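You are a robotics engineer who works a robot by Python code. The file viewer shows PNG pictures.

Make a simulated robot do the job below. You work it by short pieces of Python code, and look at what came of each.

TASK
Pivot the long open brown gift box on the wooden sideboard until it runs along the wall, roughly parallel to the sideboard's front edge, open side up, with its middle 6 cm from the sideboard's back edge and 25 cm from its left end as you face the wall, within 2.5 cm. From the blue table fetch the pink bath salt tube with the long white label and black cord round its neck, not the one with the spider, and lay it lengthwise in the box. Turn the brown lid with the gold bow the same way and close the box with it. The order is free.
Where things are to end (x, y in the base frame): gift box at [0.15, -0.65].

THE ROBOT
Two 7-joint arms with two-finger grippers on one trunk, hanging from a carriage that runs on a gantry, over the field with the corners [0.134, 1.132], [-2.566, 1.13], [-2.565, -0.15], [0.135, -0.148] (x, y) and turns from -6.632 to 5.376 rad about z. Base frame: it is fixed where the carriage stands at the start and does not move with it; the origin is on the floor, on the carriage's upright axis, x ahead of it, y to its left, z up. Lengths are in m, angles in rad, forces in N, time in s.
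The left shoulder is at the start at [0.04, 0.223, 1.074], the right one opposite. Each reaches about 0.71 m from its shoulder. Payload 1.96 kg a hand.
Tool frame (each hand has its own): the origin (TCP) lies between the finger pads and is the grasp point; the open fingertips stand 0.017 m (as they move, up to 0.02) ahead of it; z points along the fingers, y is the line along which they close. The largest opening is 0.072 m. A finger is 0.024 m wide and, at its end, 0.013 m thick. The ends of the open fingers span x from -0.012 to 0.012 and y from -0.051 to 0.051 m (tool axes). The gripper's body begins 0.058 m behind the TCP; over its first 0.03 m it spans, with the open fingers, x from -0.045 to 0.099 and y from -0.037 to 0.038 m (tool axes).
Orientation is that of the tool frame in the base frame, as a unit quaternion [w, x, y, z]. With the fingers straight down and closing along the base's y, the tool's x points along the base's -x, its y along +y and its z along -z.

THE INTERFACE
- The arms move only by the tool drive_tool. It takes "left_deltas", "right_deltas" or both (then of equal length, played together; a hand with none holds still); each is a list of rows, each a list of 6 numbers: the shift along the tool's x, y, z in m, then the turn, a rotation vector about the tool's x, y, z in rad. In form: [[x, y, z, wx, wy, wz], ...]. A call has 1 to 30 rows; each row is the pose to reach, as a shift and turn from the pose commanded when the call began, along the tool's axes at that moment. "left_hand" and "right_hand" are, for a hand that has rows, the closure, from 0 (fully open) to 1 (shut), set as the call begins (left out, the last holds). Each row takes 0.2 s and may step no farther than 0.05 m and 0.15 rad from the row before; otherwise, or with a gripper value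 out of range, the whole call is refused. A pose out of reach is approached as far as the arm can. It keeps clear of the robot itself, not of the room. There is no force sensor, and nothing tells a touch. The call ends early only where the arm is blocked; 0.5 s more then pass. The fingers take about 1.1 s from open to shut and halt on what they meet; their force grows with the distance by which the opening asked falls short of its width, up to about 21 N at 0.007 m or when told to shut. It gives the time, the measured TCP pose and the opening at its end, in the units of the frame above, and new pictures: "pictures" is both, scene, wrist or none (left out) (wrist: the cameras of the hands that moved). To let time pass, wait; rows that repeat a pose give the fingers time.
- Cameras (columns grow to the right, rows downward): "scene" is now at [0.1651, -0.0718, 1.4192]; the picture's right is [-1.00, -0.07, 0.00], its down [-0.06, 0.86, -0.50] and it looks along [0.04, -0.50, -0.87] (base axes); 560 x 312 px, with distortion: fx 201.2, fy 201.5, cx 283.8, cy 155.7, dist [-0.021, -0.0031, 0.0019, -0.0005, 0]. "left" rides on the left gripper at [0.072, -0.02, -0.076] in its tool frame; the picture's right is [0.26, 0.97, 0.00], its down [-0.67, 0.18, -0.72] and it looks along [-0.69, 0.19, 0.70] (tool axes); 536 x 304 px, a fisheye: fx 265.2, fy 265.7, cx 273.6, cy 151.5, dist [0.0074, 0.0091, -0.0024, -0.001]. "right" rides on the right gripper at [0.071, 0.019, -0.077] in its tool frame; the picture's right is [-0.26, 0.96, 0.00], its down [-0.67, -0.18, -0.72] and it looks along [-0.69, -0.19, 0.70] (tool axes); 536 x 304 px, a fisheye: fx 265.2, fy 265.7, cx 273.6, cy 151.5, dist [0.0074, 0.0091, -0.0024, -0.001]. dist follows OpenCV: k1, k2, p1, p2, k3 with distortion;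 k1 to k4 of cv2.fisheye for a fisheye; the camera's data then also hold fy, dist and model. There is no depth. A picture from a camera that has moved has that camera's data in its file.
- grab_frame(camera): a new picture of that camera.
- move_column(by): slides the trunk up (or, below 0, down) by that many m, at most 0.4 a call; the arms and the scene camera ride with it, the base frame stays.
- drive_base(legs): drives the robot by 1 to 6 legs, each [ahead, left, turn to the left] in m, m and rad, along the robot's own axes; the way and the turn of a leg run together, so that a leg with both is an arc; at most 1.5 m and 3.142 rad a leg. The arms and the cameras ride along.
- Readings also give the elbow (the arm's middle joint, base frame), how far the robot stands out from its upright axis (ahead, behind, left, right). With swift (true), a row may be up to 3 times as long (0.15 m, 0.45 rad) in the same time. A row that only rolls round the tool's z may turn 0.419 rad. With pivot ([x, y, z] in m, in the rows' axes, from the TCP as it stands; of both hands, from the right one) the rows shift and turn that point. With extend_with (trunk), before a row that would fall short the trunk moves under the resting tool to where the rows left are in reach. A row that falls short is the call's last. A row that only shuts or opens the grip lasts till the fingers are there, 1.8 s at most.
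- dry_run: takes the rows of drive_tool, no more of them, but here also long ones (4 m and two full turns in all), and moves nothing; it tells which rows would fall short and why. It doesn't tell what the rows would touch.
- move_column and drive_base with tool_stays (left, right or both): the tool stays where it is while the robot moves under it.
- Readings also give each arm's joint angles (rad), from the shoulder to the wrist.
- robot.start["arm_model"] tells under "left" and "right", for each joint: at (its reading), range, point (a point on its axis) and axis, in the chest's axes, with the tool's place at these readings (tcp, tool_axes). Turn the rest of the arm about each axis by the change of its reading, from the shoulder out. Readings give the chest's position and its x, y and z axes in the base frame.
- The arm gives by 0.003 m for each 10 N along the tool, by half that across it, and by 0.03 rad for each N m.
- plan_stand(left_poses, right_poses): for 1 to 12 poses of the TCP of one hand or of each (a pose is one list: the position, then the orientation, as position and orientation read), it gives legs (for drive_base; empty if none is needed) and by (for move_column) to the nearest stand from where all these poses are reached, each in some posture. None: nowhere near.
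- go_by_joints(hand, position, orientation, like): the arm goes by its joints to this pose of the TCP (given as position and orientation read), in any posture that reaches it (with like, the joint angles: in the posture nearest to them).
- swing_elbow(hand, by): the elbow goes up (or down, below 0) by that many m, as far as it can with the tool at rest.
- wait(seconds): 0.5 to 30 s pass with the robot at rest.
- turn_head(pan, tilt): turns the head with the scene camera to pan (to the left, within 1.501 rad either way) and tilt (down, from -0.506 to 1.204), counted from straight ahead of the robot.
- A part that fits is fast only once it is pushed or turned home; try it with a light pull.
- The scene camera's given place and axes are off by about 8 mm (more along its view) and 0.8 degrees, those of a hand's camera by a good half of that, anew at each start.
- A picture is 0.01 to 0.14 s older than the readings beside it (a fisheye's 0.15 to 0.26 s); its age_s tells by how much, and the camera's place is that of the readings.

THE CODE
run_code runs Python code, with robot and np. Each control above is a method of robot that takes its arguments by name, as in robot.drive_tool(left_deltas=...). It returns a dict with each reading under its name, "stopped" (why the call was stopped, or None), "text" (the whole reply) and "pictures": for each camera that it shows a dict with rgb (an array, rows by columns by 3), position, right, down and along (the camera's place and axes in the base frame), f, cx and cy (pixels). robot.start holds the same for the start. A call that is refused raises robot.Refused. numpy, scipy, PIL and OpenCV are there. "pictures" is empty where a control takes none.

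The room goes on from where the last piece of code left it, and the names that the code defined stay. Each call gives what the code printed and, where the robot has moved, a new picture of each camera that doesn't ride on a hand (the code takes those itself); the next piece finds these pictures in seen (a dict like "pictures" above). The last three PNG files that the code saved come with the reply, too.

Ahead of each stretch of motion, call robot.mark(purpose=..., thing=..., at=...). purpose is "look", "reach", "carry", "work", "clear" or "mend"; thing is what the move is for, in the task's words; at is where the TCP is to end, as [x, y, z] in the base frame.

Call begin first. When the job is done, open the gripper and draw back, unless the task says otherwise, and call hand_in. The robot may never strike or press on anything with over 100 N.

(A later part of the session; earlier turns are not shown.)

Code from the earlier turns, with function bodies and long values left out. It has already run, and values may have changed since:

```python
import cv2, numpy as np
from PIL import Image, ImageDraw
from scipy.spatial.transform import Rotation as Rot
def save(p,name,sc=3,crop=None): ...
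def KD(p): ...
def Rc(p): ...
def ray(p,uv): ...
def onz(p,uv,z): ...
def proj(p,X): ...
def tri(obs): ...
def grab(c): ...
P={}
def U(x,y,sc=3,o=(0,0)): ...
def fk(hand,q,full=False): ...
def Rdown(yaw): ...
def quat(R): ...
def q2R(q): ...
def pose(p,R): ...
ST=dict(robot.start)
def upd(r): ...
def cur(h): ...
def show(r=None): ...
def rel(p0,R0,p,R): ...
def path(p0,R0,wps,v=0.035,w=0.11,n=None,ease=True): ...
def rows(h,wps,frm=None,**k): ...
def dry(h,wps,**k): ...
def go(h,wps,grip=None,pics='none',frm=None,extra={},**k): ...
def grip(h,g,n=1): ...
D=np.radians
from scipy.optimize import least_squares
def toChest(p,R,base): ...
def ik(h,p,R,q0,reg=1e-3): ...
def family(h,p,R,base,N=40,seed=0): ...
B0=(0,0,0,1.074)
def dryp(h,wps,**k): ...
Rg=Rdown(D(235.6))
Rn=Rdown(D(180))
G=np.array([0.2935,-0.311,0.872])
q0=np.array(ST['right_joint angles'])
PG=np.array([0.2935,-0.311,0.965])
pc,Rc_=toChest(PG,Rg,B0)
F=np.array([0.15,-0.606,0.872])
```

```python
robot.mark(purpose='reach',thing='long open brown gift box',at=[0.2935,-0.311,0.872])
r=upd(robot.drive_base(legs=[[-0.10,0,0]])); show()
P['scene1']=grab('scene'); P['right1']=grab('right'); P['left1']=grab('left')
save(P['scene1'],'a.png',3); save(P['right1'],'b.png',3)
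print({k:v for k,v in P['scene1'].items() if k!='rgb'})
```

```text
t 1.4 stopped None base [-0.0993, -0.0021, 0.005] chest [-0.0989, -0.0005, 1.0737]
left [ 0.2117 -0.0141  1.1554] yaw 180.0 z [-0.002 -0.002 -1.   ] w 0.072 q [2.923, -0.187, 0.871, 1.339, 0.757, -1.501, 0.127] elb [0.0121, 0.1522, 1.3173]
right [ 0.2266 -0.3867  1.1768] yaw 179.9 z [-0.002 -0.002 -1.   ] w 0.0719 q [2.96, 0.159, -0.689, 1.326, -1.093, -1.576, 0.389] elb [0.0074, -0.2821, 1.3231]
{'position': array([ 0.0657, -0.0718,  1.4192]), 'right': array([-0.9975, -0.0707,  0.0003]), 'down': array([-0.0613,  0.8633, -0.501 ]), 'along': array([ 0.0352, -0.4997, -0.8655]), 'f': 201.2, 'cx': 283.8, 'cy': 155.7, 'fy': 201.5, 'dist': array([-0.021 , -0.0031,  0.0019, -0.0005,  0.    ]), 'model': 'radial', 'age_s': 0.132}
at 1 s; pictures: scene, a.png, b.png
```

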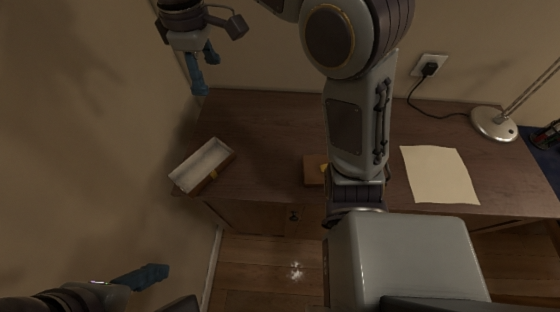

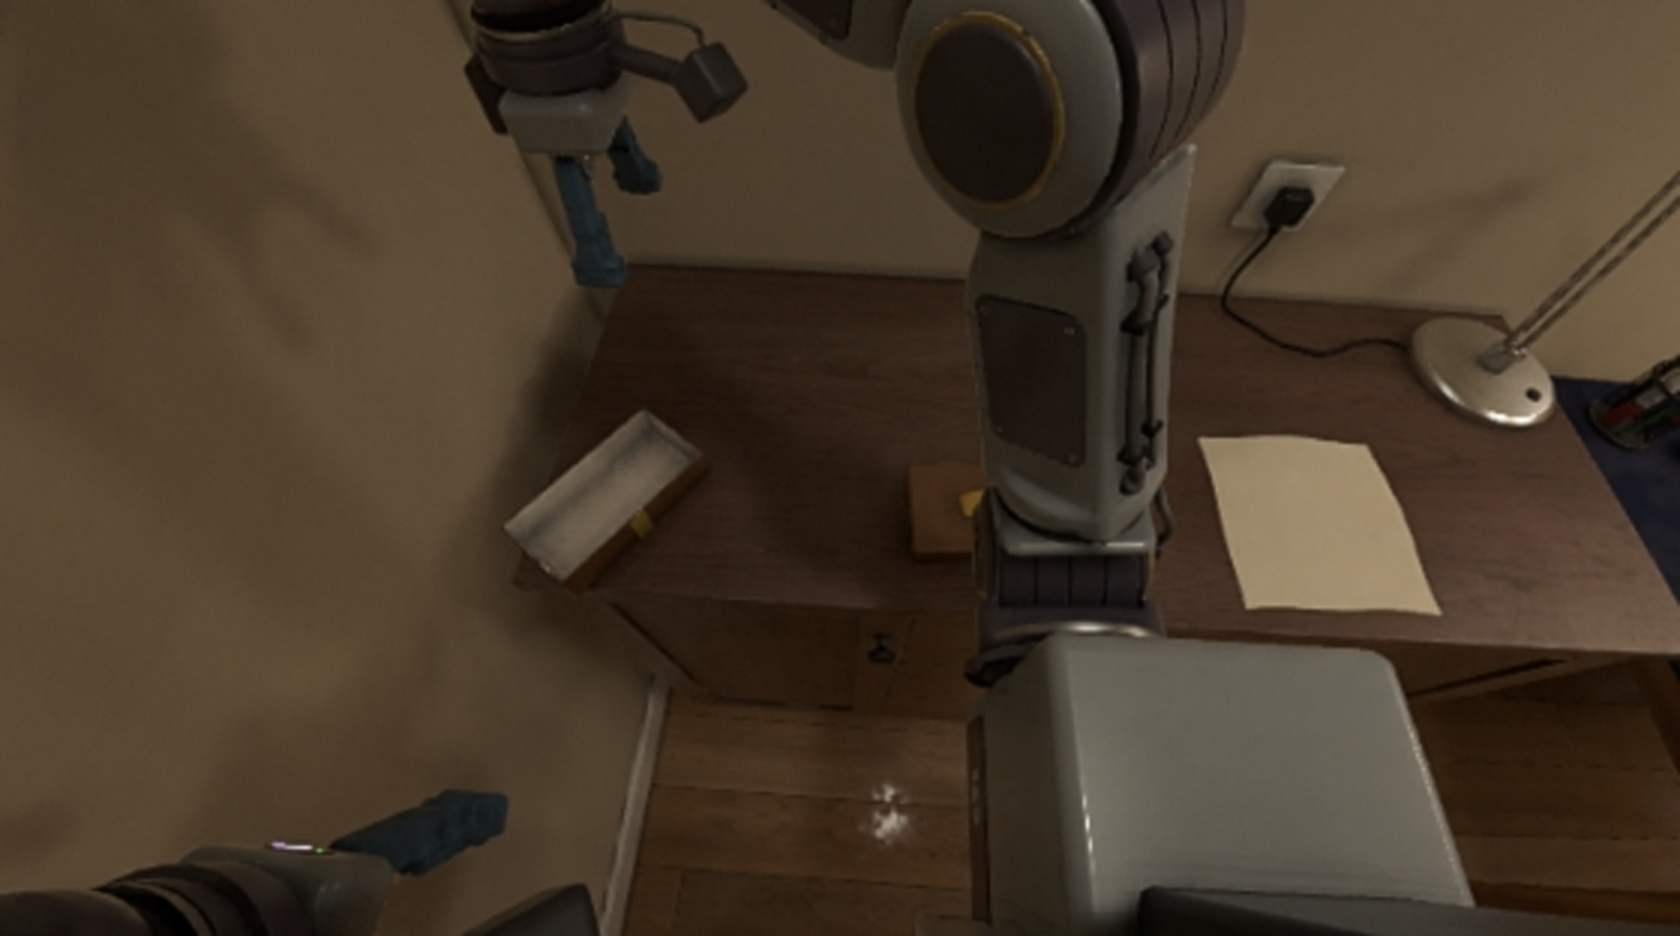

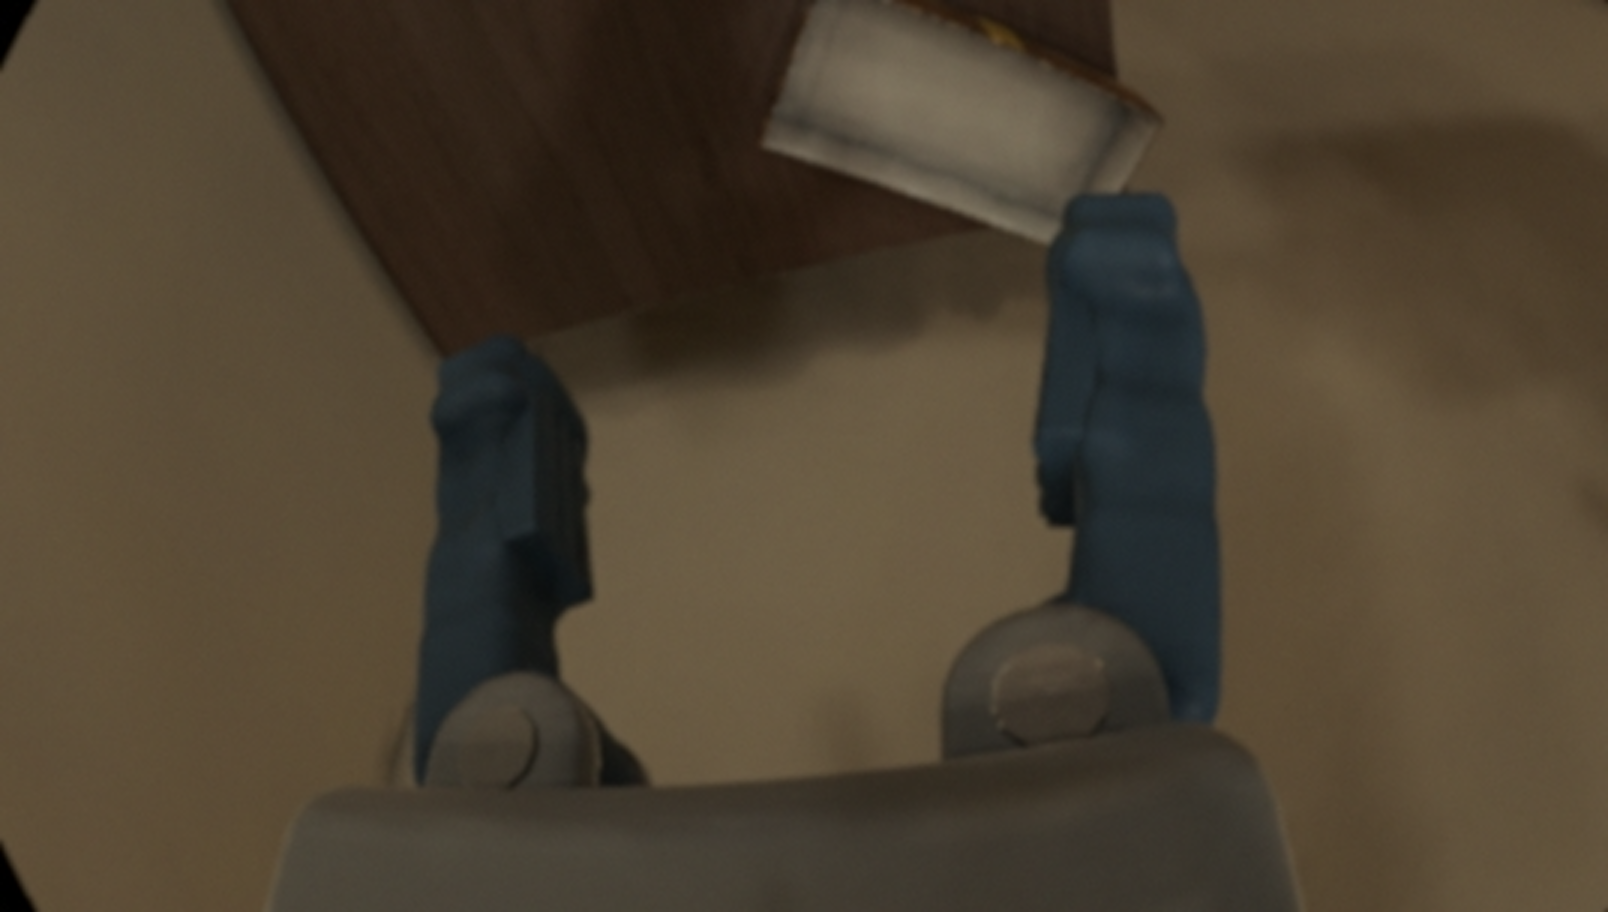

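```python
def bright(p,g=0.6,gain=1.0):
    im=np.asarray(p['rgb'] if isinstance(p,dict) else p).astype(float)/255
    return (np.clip(gain*im,0,1)**g*255).astype(np.uint8)
def avg(c,n=4):
    ps=[grab(c) for i in range(n)]; p=dict(ps[-1])
    p['rgb']=np.mean([np.asarray(a['rgb'],float) for a in ps],0).round().astype(np.uint8); return p
P['scene1']=avg('scene'); P['right1']=avg('right'); P['left1']=avg('left')
save(bright(P['scene1'],0.7,1.4),'a.png',10,(155,125,250,210))
save(bright(P['right1'],0.7,1.4),'b.png',8,(235,0,405,100))
save(bright(P['left1'],0.7,1.4),'c.png',3)
```

```text
at 1 s; pictures: a.png, b.png, c.png
```

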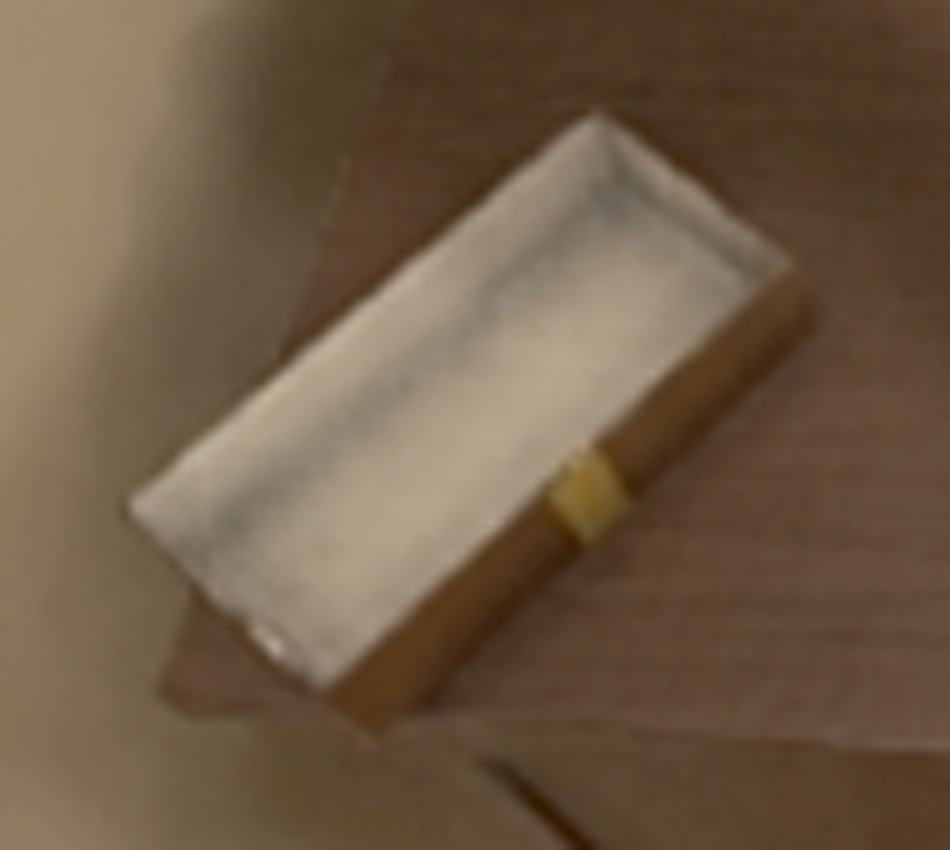

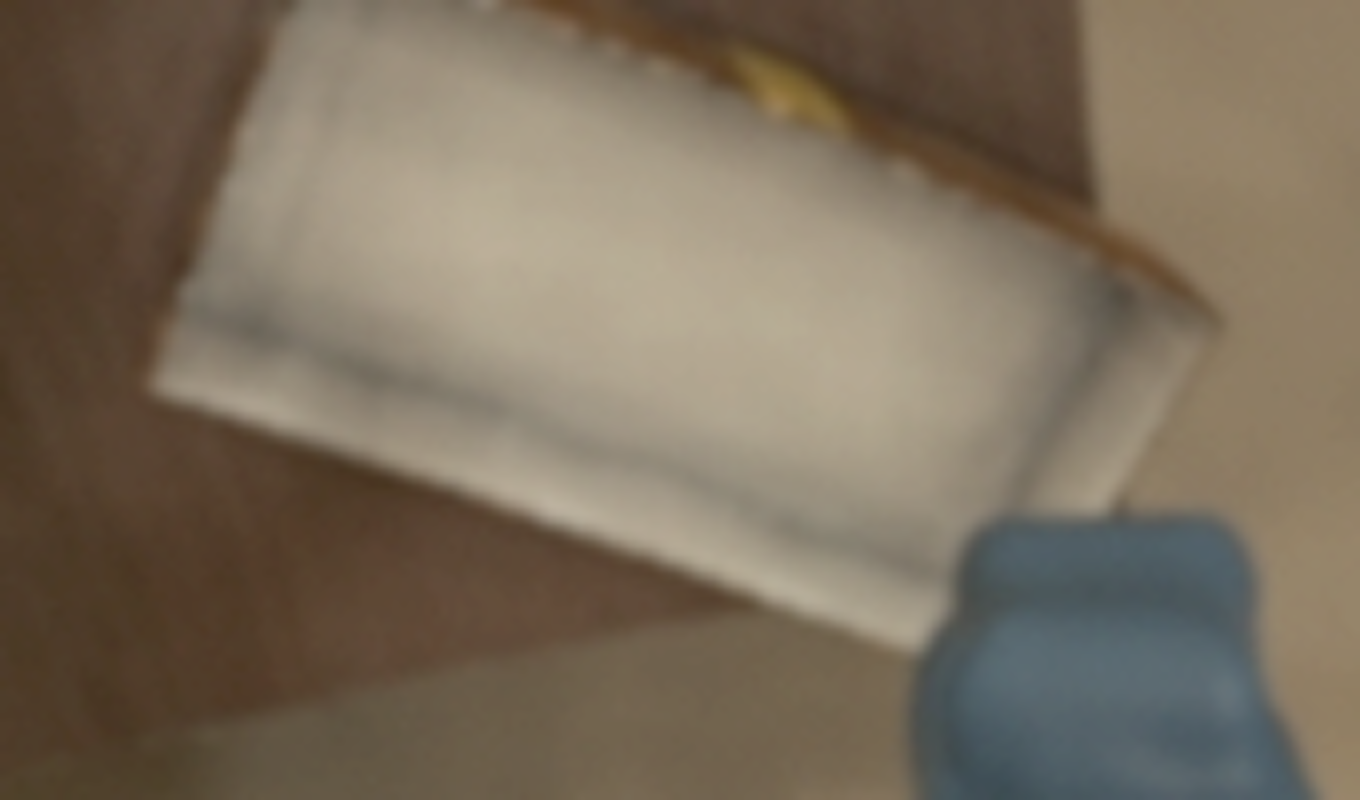

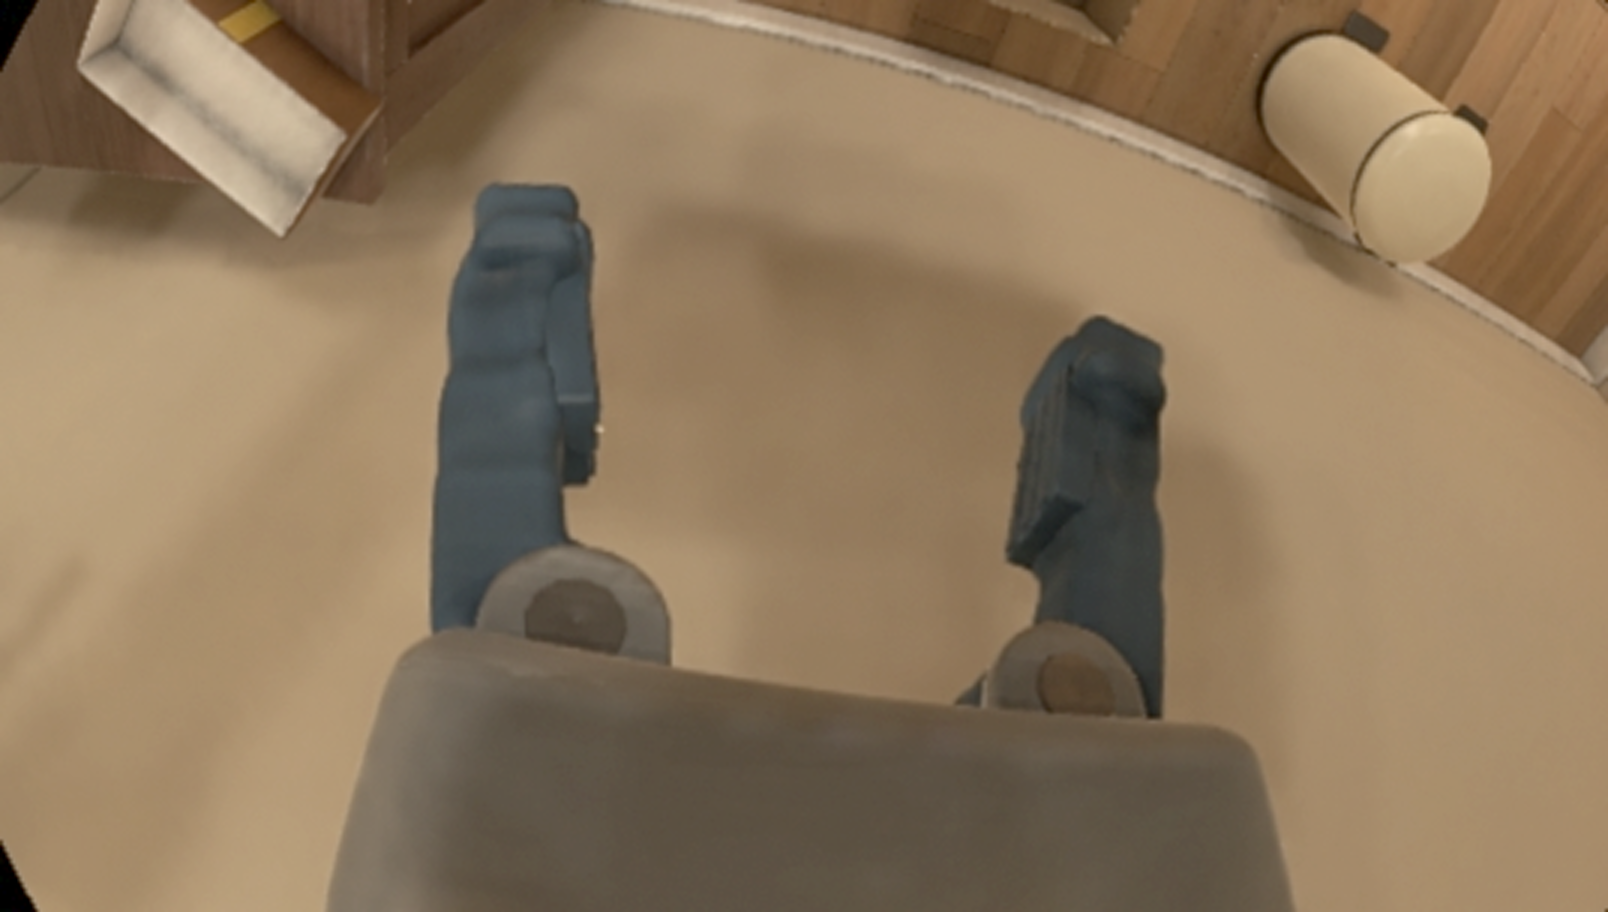

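```python
CAL={c:np.zeros(6) for c in('scene','left','right')}
def cal(p,c,e=None):
    e=CAL[c] if e is None else e
    R=Rc(p); q=dict(p); q['position']=np.array(p['position'])+R@e[:3]
    R2=R@Rot.from_rotvec(e[3:]).as_matrix(); q['right'],q['down'],q['along']=R2.T; return q
def camof(k): return 'scene' if k.startswith('scene') else 'left' if k.startswith('left') else 'right'
def C(k): return cal(P[k],camof(k))
SIG={'scene':np.r_[.005,.005,.008,[D(.5)]*3],'left':np.r_[.003,.003,.004,[D(.3)]*3],'right':np.r_[.003,.003,.004,[D(.3)]*3]}
OBS=[]
def ob(k,sc,o,**pts):
    for n,v in pts.items(): OBS.append((k,n,U(v[0],v[1],sc,o),v[2] if len(v)>2 else 0.6))
ob('scene0',8,(190,125),A=(90,425),B=(443,105),C=(607,222),D=(266,578),Db=(285,612),FL=(110,578))
ob('scene1',10,(155,125),A=(122,505),B=(597,108),C=(797,265),D=(322,692),Db=(372,745),Cb=(818,318),FL=(158,690))
ob('right0',3,(0,0),A=(1060,87),BL=(372,251),FL=(1113,43,1.0))
ob('right1',8,(235,0),B=(145,392),D=(1225,325))
ob('left0',3,(0,0),A=(265,82),FL=(370,52,1.0))
ob('left1',3,(0,0),A=(283,238),B=(78,65),D=(349,135),Db=(383,100),FL=(372,203,1.0))
ob('scene0',3,(0,0),BL=(699,266),p1=(1284,445),p2=(1449,451),p3=(1532,619),p4=(1346,613),BR=(1570,320))
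ob('scene1',3,(0,0),p1=(1198,438),p2=(1367,446),p3=(1440,613),p4=(1246,607),BR=(1502,315))
PAR=dict(zt=0.85,bx=0.33,by=-0.336,byaw=D(235.6),BL_=0.18,BW=0.088,BH=0.04,FLx=.41,FLy=-.247,BLx=.41,BLy=-.7,BRx=-.75,BRy=-.7,
 p1x=-.3,p1y=-.45,p2x=-.5,p2y=-.45,p3x=-.5,p3y=-.28,p4x=-.3,p4y=-.28)
def boxpts(cx,cy,yaw,Ln,W,z0,H,pre=''):
    u=np.array([np.cos(yaw),np.sin(yaw),0]); v=np.array([-np.sin(yaw),np.cos(yaw),0]); c=np.array([cx,cy,z0]); o={}
    for n,a,b in(('A',-1,1),('B',1,1),('C',1,-1),('D',-1,-1)):
        o[pre+n+'b']=c+a*Ln/2*u+b*W/2*v; o[pre+n]=o[pre+n+'b']+[0,0,H]
    return o
def model(q):
    o=boxpts(q['bx'],q['by'],q['byaw'],q['BL_'],q['BW'],q['zt'],q['BH'])
    for n in('FL','BL','BR','p1','p2','p3','p4'): o[n]=np.array([q[n+'x'],q[n+'y'],q['zt']])
    for f in EXTRA: o.update(f(q))
    return o
EXTRA=[]; PRI=[]
def solve(verbose=True):
    names=list(PAR); cs=list(CAL); ks=sorted({o[0] for o in OBS})
    def f(x):
        q=dict(zip(names,x)); n=len(names); e={c:x[n+6*i:n+6*i+6] for i,c in enumerate(cs)}; n+=18
        pe={k:x[n+6*i:n+6*i+6] for i,k in enumerate(ks)}
        M=model(q); cam={k:cal(P[k],None,e[camof(k)]+pe[k]) for k in ks}
        r=[(proj(cam[k],M[nm])[0]-uv)/s for k,nm,uv,s in OBS]
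        return np.r_[np.concatenate(r),np.concatenate([e[c]/SIG[c] for c in cs]),np.concatenate([pe[k]/np.r_[[.0006]*3,[.0015]*3] for k in ks]),[g(q) for g in PRI]]
    x0=np.r_[[PAR[n] for n in names],np.concatenate([CAL[c] for c in cs]),np.zeros(6*len(ks))]
    s=least_squares(f,x0,x_scale=0.01,loss='soft_l1',f_scale=2.0)
    sd=np.sqrt(np.diag(np.linalg.pinv(s.jac.T@s.jac)))
    for i,n in enumerate(names): PAR[n]=s.x[i]
    for i,c in enumerate(cs): CAL[c]=s.x[len(names)+6*i:len(names)+6*i+6]
    if verbose:
        print(', '.join('%s %.4f±%.4f'%(n,PAR[n],sd[i]) for i,n in enumerate(names)))
        for c in cs: print(c,CAL[c][:3],np.degrees(CAL[c][3:]))
        r=s.fun[:2*len(OBS)].reshape(-1,2); print('rms',np.sqrt((r**2).mean()))
        for o,a in zip(OBS,r):
            if np.linalg.norm(a)>2.5: print('  ',o[0],o[1],a*o[3])
solve(); print(np.degrees(PAR['byaw']))
```

```text
zt 0.8410±0.0054, bx 0.3166±0.0036, by -0.3384±0.0030, byaw 4.1035±0.0058, BL_ 0.1812±0.0018, BW 0.0901±0.0011, BH 0.0417±0.0017, FLx 0.4007±0.0040, FLy -0.2481±0.0029, BLx 0.4019±0.0045, BLy -0.7078±0.0065, BRx -0.8095±0.0168, BRy -0.7168±0.0116, p1x -0.3247±0.0075, p1y -0.4729±0.0060, p2x -0.5259±0.0106, p2y -0.4794±0.0070, p3x -0.5293±0.0106, p3y -0.2803±0.0055, p4x -0.3292±0.0075, p4y -0.2743±0.0046
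scene [0.0054 0.0017 0.0004] [-0.0903  0.9288 -0.143 ]
left [-0.0004  0.0064 -0.0029] [-0.2186 -0.1643 -0.5012]
right [-0.0005 -0.0032  0.0056] [ 0.1235 -0.0241 -0.0762]
rms 0.4834329954263038
235.11170733434295
at 1 s; pictures: none, as the robot has not moved
```

```python
M=model(PAR); G=(M['C']+M['D'])/2; Rg=Rdown(PAR['byaw']); print(G)
pre=np.r_[G[:2],0.965]
dry('right',[(pre,Rg),(np.r_[G[:2],0.87],Rg),([0.15,-0.603,0.885],Rn),([0.15,-0.603,0.87],Rn)])
robot.mark(purpose='reach',thing='long open brown gift box',at=[float(G[0]),float(G[1]),0.871])
r=go('right',[(pre,Rg)],grip=0.4); show()
P['right2']=avg('right'); P['scene2']=avg('scene'); P['left2']=avg('left')
def overlay(k,names=None,sc=3,crop=None,g=0.7,gain=1.3,fn='a.png',M=None,extra=None):
    p=C(k); im=bright(p,g,gain); o=(0,0)
    if crop is not None: im=im[crop[1]:crop[3],crop[0]:crop[2]]; o=crop[:2]
    im=Image.fromarray(cv2.resize(im,None,fx=sc,fy=sc,interpolation=cv2.INTER_CUBIC)); d=ImageDraw.Draw(im)
    M=dict(model(PAR) if M is None else M)
    if extra: M.update(extra)
    for n,X in M.items():
        if names is not None and n not in names and not (extra and n in extra): continue
        if (X-p['position'])@p['along']<0.01: continue
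        uv=(proj(p,X)[0]-o+.5)*sc-.5
        if np.abs(uv).max()>5000: continue
        d.ellipse([uv[0]-2,uv[1]-2,uv[0]+2,uv[1]+2],fill=(255,0,0)); d.text((uv[0]+5,uv[1]-12),n,fill=(0,255,255))
    im.save(fn)
overlay('right2',fn='a.png'); overlay('scene2',fn='b.png')
```

```text
[ 0.2796 -0.3126  0.8827]
every row is in reach
t 3.9 stopped None base [-0.0998, -0.0021, 0.005] chest [-0.1005, -0.0002, 1.0751]
left [ 0.2116 -0.0141  1.1554] yaw 180.0 z [-0.002 -0.002 -1.   ] w 0.072 q [2.922, -0.187, 0.873, 1.342, 0.759, -1.497, 0.129] elb [0.0125, 0.1541, 1.3162]
right [ 0.2813 -0.3126  0.963 ] yaw -124.7 z [ 0.0053  0.0028 -1.    ] w 0.0428 q [2.416, -0.319, -0.902, 1.812, -1.045, -0.684, -0.798] elb [0.1218, -0.1588, 1.2548]
at 4 s; pictures: scene, a.png, b.png
```

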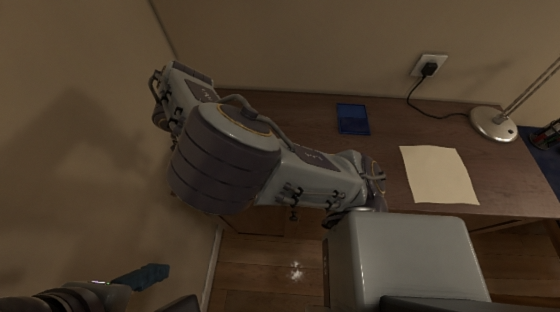

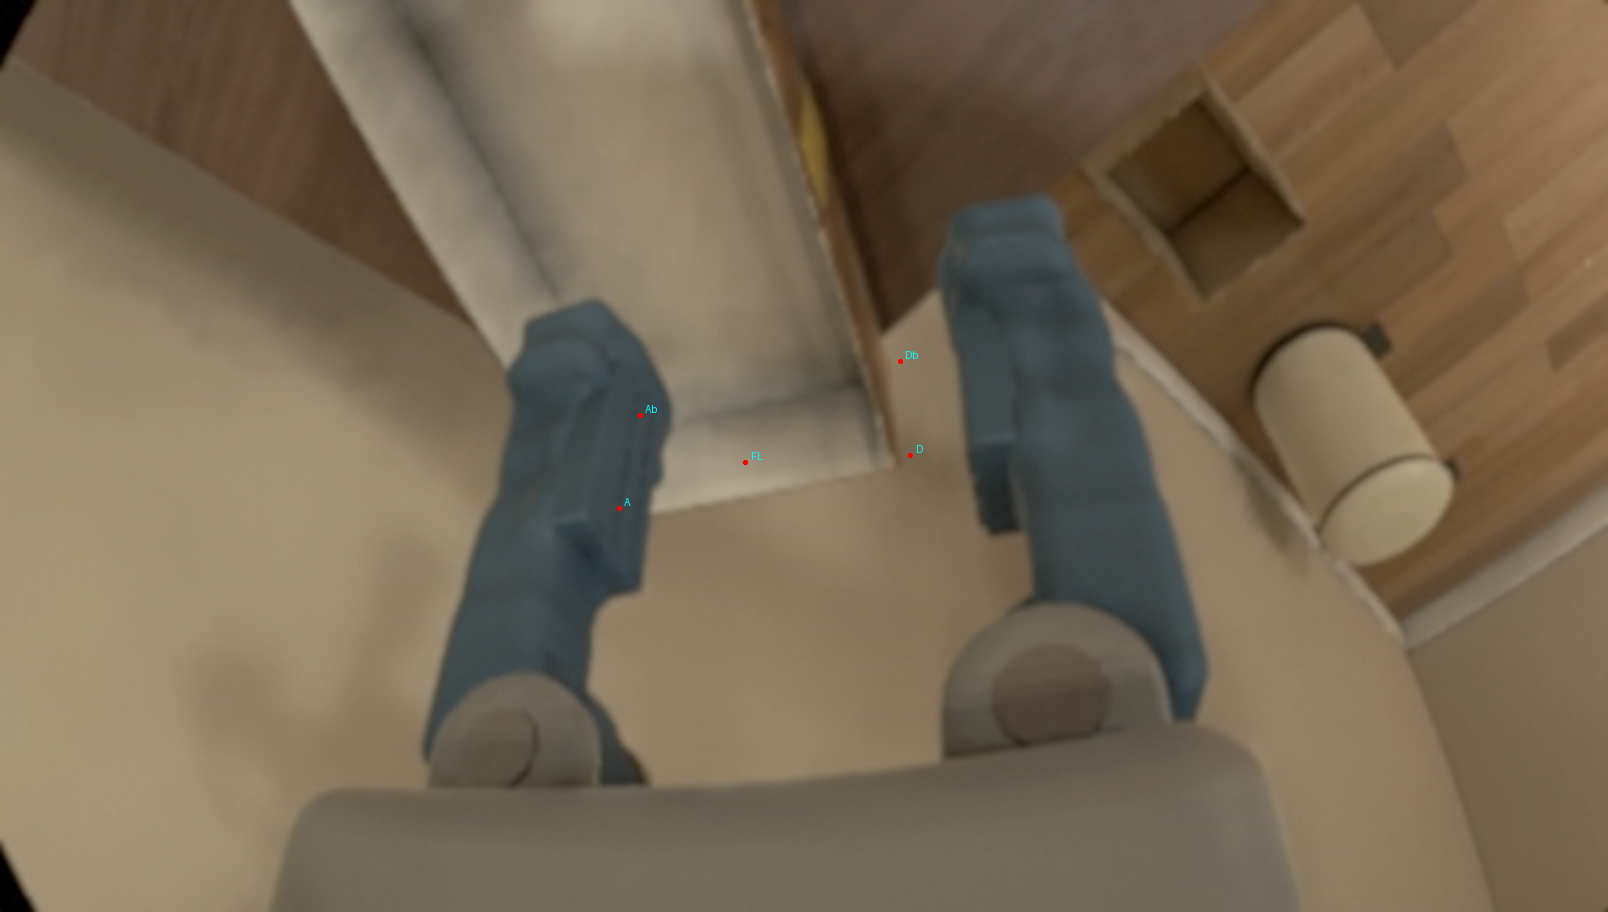

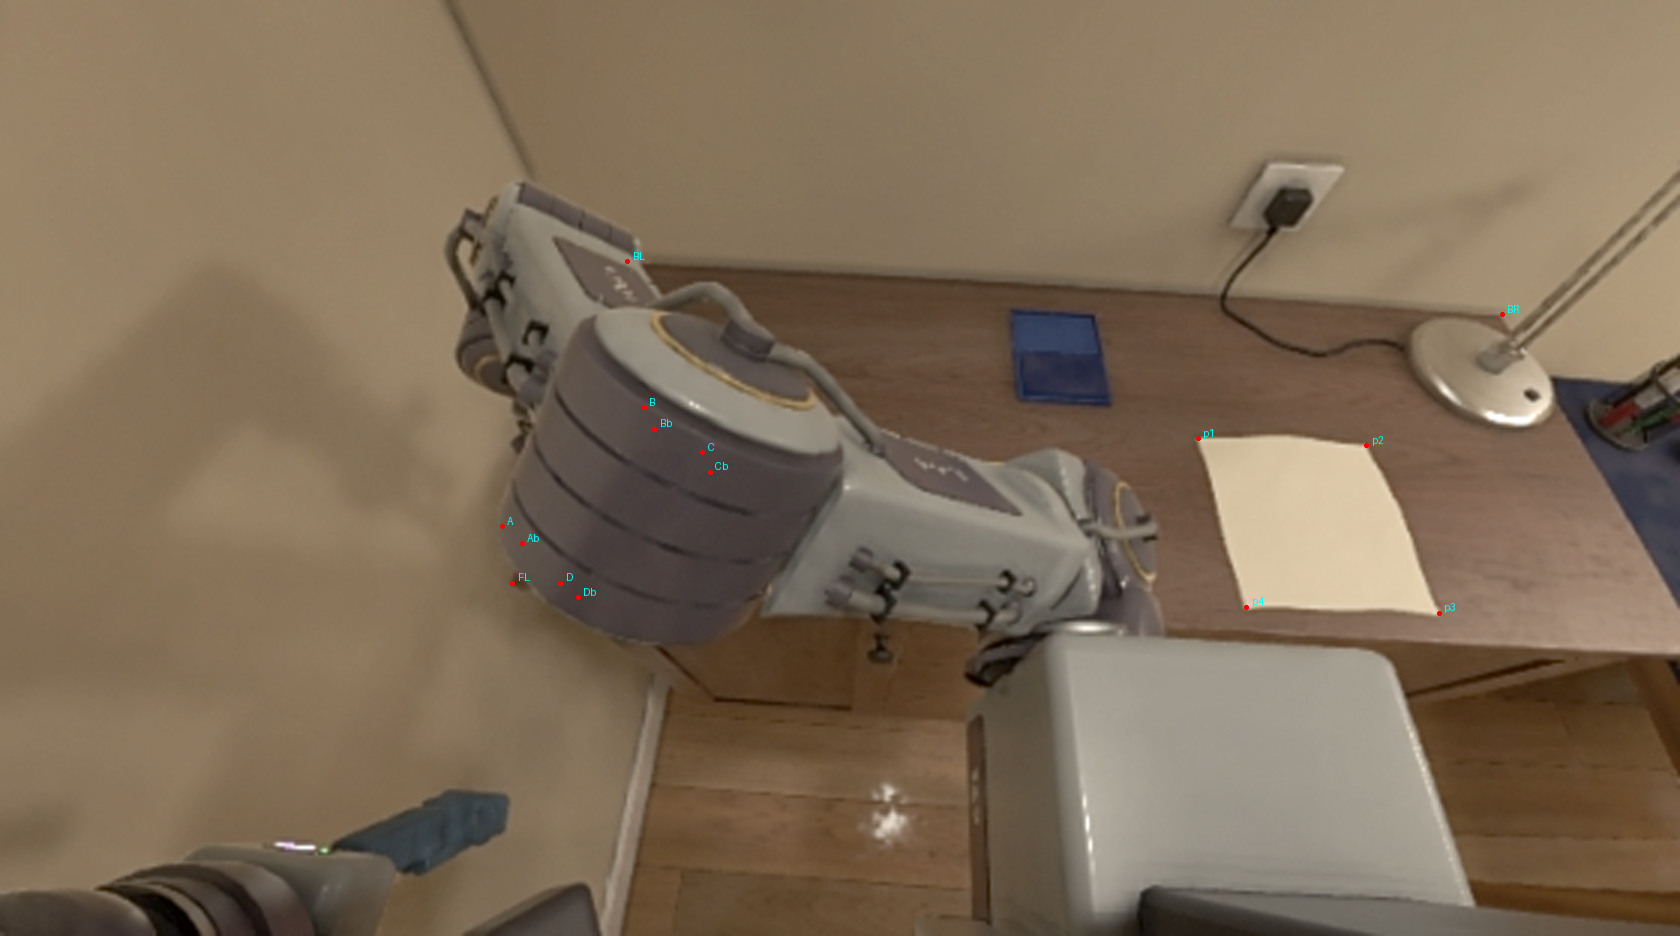

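```python
LOBS=[]
def lob(k,sc,o,a,b,*pts,s=0.6):
    for v in pts: LOBS.append((k,a,b,U(v[0],v[1],sc,o),s))
def solve(verbose=True,only=None):
    names=[n for n in PAR if only is None or n in only]; cs=list(CAL); ks=sorted({o[0] for o in OBS}|{o[0] for o in LOBS})
    loc=[ray(P[k],uv)[0]@Rc(P[k]) for k,a,b,uv,s in LOBS]
    locp=[ray(P[k],uv)[0]@Rc(P[k]) for k,a,uv,s in OBS]
    def f(x):
        q=dict(PAR); q.update(zip(names,x)); n=len(names); e={c:x[n+6*i:n+6*i+6] for i,c in enumerate(cs)}; n+=18
        pe={k:x[n+6*i:n+6*i+6] for i,k in enumerate(ks)}
        M=model(q); cam={k:cal(P[k],None,e[camof(k)]+pe[k]) for k in ks}; RR={k:Rc(cam[k]) for k in ks}
        r=[(proj(cam[k],M[nm])[0]-uv)/s for k,nm,uv,s in OBS]
        rl=[]
        for (k,a,b,uv,s),l in zip(LOBS,loc):
            c=cam[k]; nn=np.cross(M[a]-c['position'],M[b]-c['position']); rl.append(c['f']*(RR[k]@l)@nn/np.linalg.norm(nn)/s)
        return np.r_[np.concatenate(r),rl,np.concatenate([e[c]/SIG[c] for c in cs]),np.concatenate([pe[k]/np.r_[[.0006]*3,[.0015]*3] for k in ks]),[g(q) for g in PRI]]
    x0=np.r_[[PAR[n] for n in names],np.concatenate([CAL[c] for c in cs]),np.zeros(6*len(ks))]
    s=least_squares(f,x0,x_scale=0.01,loss='soft_l1',f_scale=2.0,max_nfev=25)
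    sd=np.sqrt(np.diag(np.linalg.pinv(s.jac.T@s.jac)))
    for i,n in enumerate(names): PAR[n]=s.x[i]
    for i,c in enumerate(cs): CAL[c]=s.x[len(names)+6*i:len(names)+6*i+6]
    if verbose:
        print(', '.join('%s %.4f±%.4f'%(n,PAR[n],sd[i]) for i,n in enumerate(names)))
        for c in cs: print(c,CAL[c][:3],np.degrees(CAL[c][3:]))
        r=s.fun[:2*len(OBS)].reshape(-1,2); rl=s.fun[2*len(OBS):2*len(OBS)+len(LOBS)]; print('rms',np.sqrt((r**2).mean()),np.sqrt((rl**2).mean()))
        for o,a in zip(OBS,r):
            if np.linalg.norm(a)>2.5: print('  ',o[0],o[1],a*o[3])
        for o,a in zip(LOBS,rl):
            if abs(a)>2.5: print('  ',o[:3],a*o[4])
PAR['FRy']=-0.25
EXTRA.append(lambda q:{'FR':np.array([-0.8,q['FRy'],q['zt']])})
Z=(0,0)
ob('right2',3,Z,D=(897,465))
lob('right2',3,Z,'A','B',(290,0),(470,322),s=1); lob('right2',3,Z,'A','D',(660,513),s=1); lob('right2',3,Z,'C','D',(752,0),(822,235),s=1)
lob('right2',3,Z,'FL','BL',(15,62),(465,322),s=1); lob('right2',3,Z,'FL','FR',(885,332),(1270,0),s=1.5)
lob('scene2',3,Z,'FL','FR',(1660,654),(1200,634),(850,617),s=1)
lob('right1',8,(235,0),'FL','BL',(745,607),(200,730),s=1)
lob('right1',3,Z,'BL','BR',(225,0),(440,350),s=1)
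solve()
M=model(PAR); G=(M['C']+M['D'])/2; print(G,np.degrees(PAR['byaw']))
# finger ends for a check of the hand camera
p0,R0=np.array(robot.start['right_position']),q2R(robot.start['right_orientation'])
ex={'f%d'%i:p0+R0@np.array(v) for i,v in enumerate([(x,y,0.017) for x in(-.012,.012) for y in(-.051,-.036,.036,.051)])}
ex['tcp']=p0
overlay('right0',names=[],extra=ex,fn='a.png')
```

```text
zt 0.8431±0.0040, bx 0.3203±0.0016, by -0.3361±0.0017, byaw 4.1039±0.0050, BL_ 0.1802±0.0012, BW 0.0895±0.0009, BH 0.0422±0.0012, FLx 0.4042±0.0021, FLy -0.2464±0.0020, BLx 0.4052±0.0025, BLy -0.7017±0.0030, BRx -0.7918±0.0119, BRy -0.7095±0.0081, p1x -0.3153±0.0053, p1y -0.4695±0.0042, p2x -0.5139±0.0076, p2y -0.4759±0.0051, p3x -0.5182±0.0077, p3y -0.2790±0.0045, p4x -0.3205±0.0053, p4y -0.2730±0.0037, FRy -0.2448±0.0067
scene [0.0026 0.001  0.0019] [-0.1961  0.7236 -0.1227]
left [-0.0005  0.0094 -0.0015] [-0.3005 -0.106  -0.555 ]
right [ 0.0023 -0.0022  0.0084] [-0.0405  0.065   0.0968]
rms 0.49141035724132254 0.9530315974291006
   ('scene2', 'FL', 'FR') 2.678248110274792
[ 0.2836 -0.3105  0.8853] 235.13567635827923
at 4 s; pictures: a.png
```

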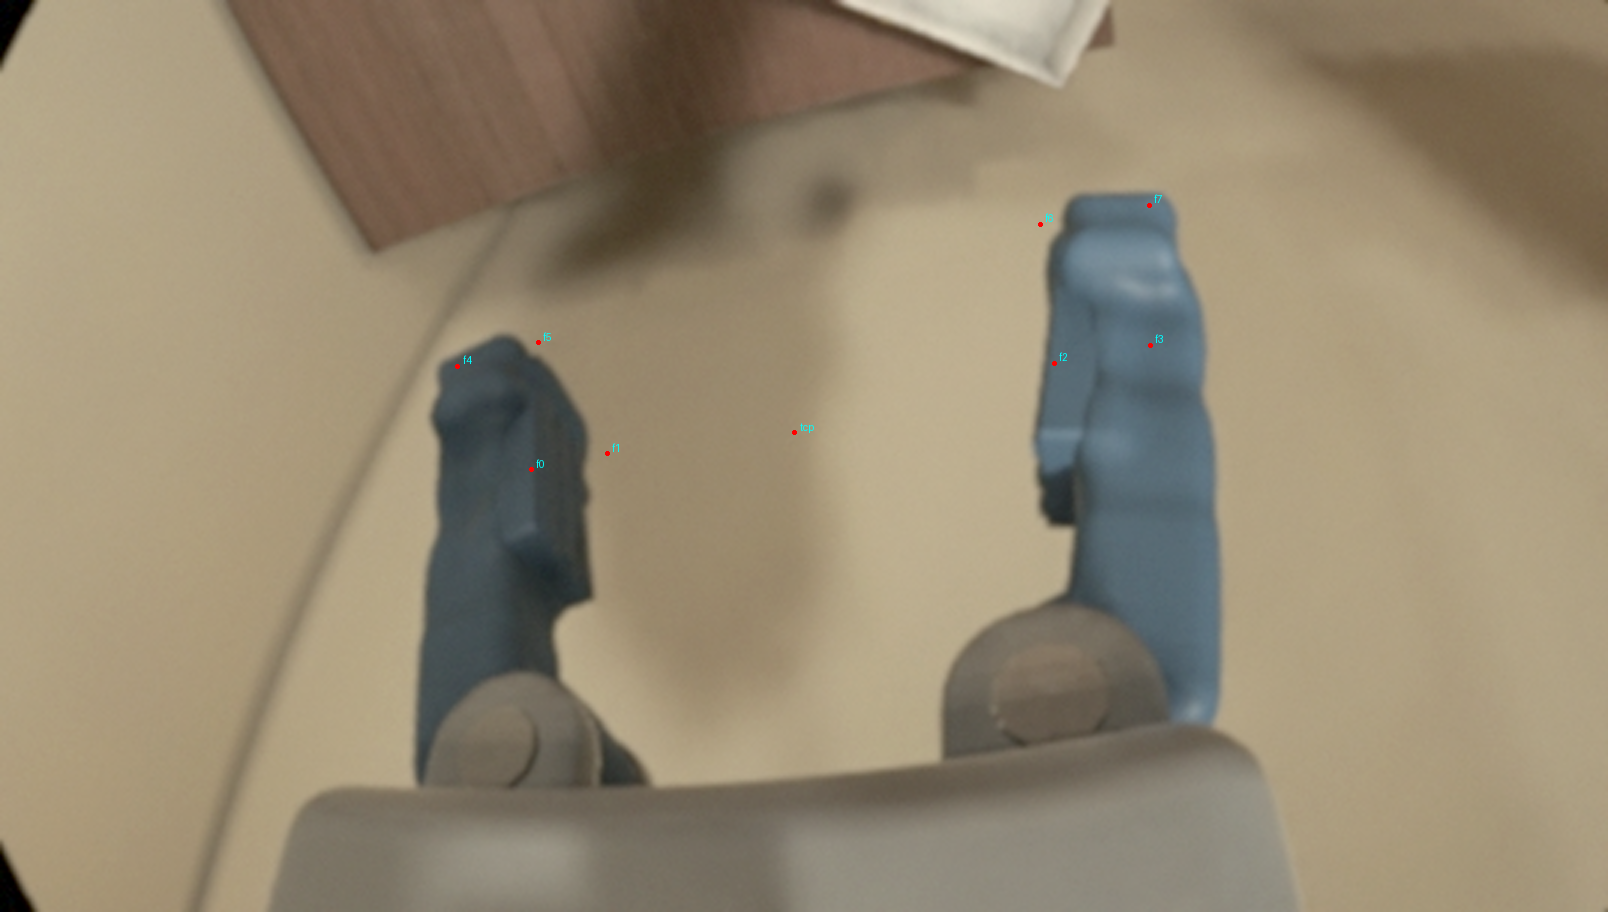

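```python
Rg=Rdown(PAR['byaw']); Gp=np.r_[G[:2],0.873]
dryp('right',[(Gp,Rg)],v=0.025)
r=go('right',[(Gp,Rg)],v=0.025); show()
P['right3']=avg('right',2)
overlay('right3',fn='a.png')
```

```text
5 every row is in reach
t 5.4 stopped None base [-0.0998, -0.0021, 0.005] chest [-0.1006, -0.0002, 1.0747]
left [ 0.2115 -0.0141  1.1554] yaw 180.0 z [-0.002 -0.002 -1.   ] w 0.072 q [2.923, -0.187, 0.873, 1.34, 0.759, -1.499, 0.127] elb [0.0099, 0.1517, 1.3134]
right [ 0.2826 -0.31    0.8749] yaw -124.7 z [-0.0018 -0.0009 -1.    ] w 0.0428 q [2.297, -0.234, -0.686, 1.869, -0.738, -0.496, -0.92] elb [0.1474, -0.1816, 1.2305]
at 5 s; pictures: scene, a.png
```

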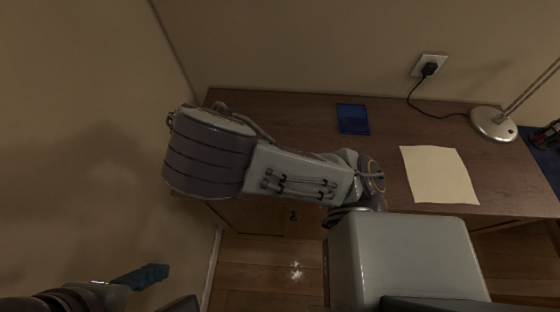

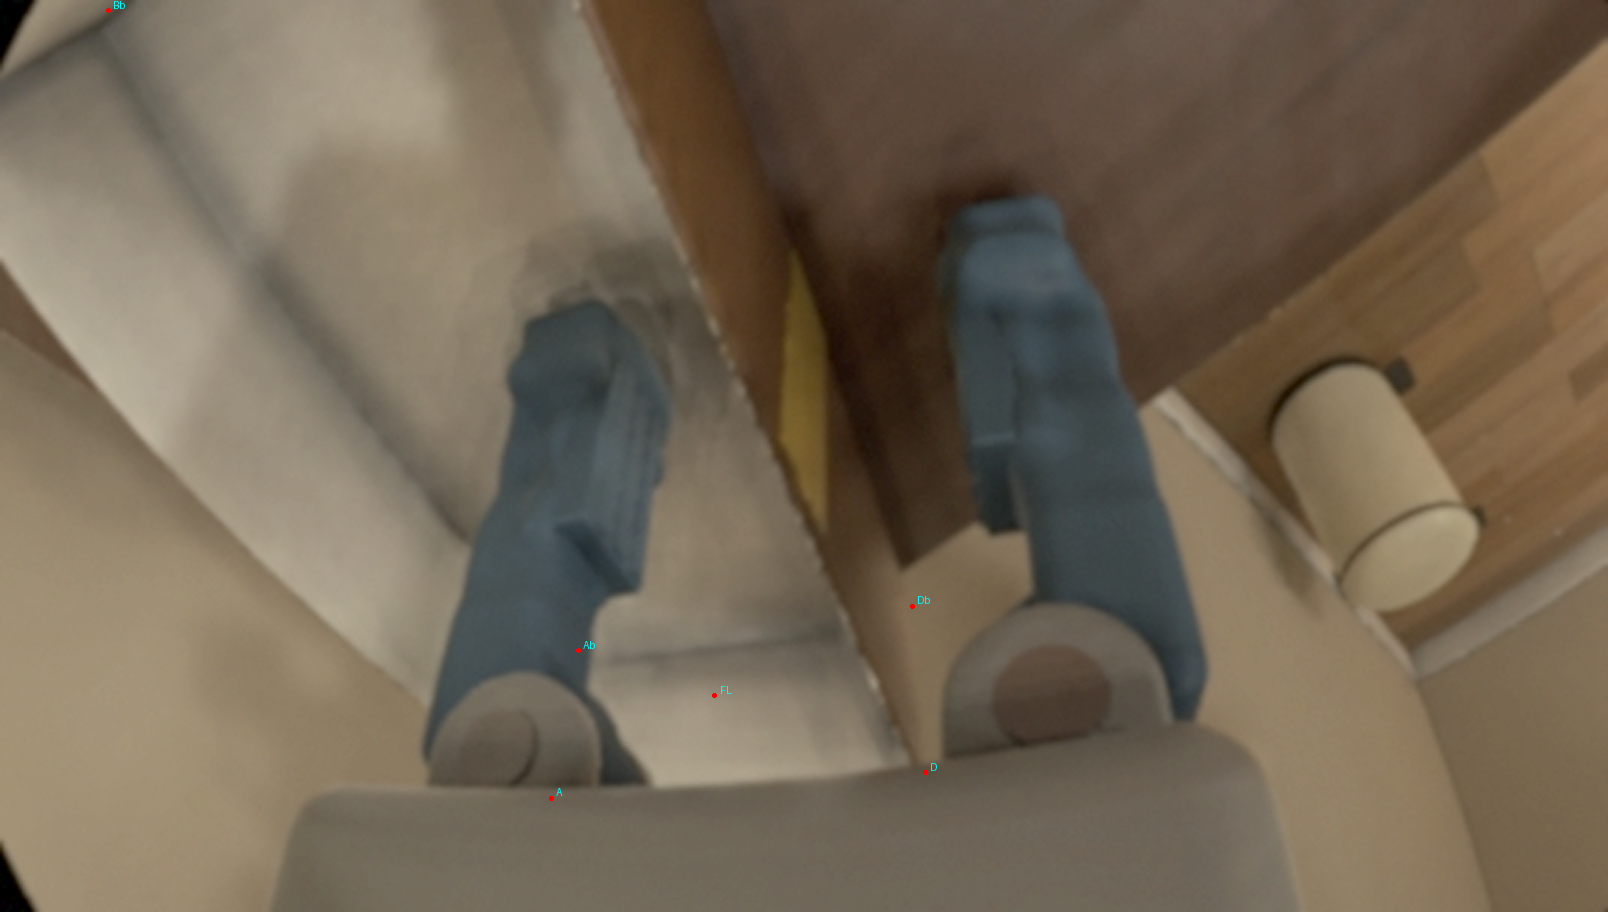

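```python
r=grip('right',1.0); show()
P['right4']=avg('right',2)
overlay('right4',fn='a.png')
p0,R0=cur('right'); zg=p0[2]
Fp=np.array([0.152,-0.600,zg])
wp=[(p0+[-0.004,-0.008,0.014],R0),(Fp+[0.004,0.03,0.014],Rdown(D(183))),(Fp+[0,0,0.008],Rn)]
dryp('right',wp,v=0.028,w=0.09)
```

```text
t 6.6 stopped None base [-0.0998, -0.0021, 0.005] chest [-0.1006, -0.0002, 1.0746]
left [ 0.2115 -0.0141  1.1555] yaw 180.0 z [-0.002 -0.002 -1.   ] w 0.072 q [2.923, -0.187, 0.873, 1.34, 0.759, -1.499, 0.127] elb [0.0099, 0.1517, 1.3134]
right [ 0.2825 -0.3101  0.8747] yaw -124.7 z [-0.0018 -0.0009 -1.    ] w 0.0027 q [2.295, -0.234, -0.686, 1.869, -0.738, -0.496, -0.92] elb [0.1466, -0.1796, 1.2282]
13 every row is in reach
at 7 s; pictures: scene, a.png
```

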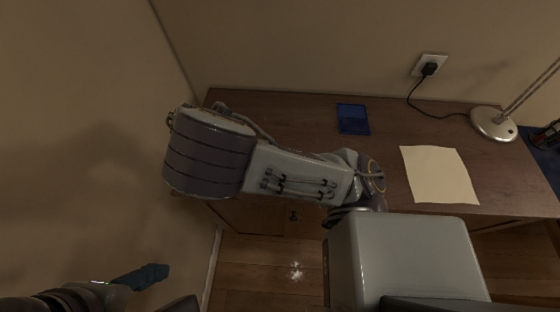

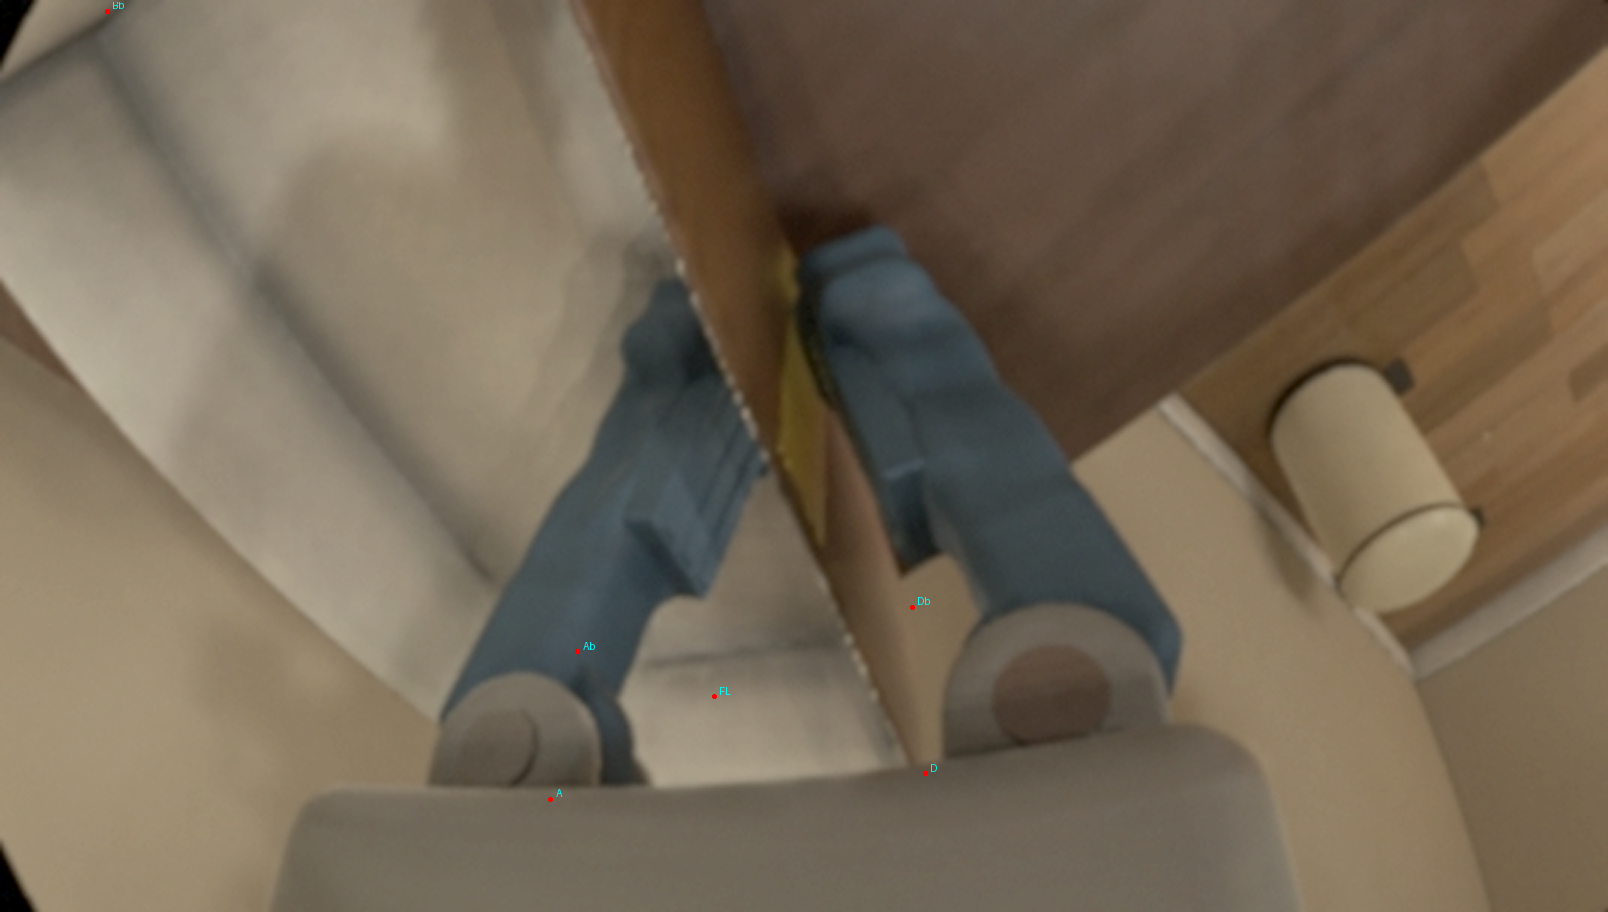

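```python
robot.mark(purpose='carry',thing='long open brown gift box',at=[0.152,-0.600,float(zg)])
wp=[(p0+[-0.004,-0.008,0.008],R0),(Fp+[0.008,0.03,0.008],Rdown(D(183))),(Fp+[0,0,0.002],Rn)]
r=go('right',wp,v=0.026,w=0.085); show()
P['right5']=avg('right',2); P['scene5']=avg('scene',2); P['left5']=avg('left',2)
p1,R1=cur('right')
Mb={n:p1+R1@R0.T@(X-p0) for n,X in model(PAR).items() if n[0] in 'ABCD' and n not in('BL','BR')}
Mb.update({n:model(PAR)[n] for n in('BL','FL')})
overlay('right5',M=Mb,fn='a.png'); overlay('scene5',M=Mb,fn='b.png')
```

```text
t 10.2 stopped None base [-0.0998, -0.0021, 0.005] chest [-0.1006, -0.0002, 1.0746]
left [ 0.2115 -0.0141  1.1555] yaw 180.0 z [-0.002 -0.002 -1.   ] w 0.072 q [2.923, -0.187, 0.873, 1.34, 0.759, -1.499, 0.127] elb [0.0099, 0.1517, 1.3134]
right [ 0.1506 -0.6007  0.8771] yaw 180.0 z [-0.004 -0.002 -1.   ] w 0.0027 q [2.361, 0.621, -1.087, 1.421, -0.62, -0.742, -0.689] elb [0.0915, -0.3925, 1.2046]
at 10 s; pictures: scene, a.png, b.png
```

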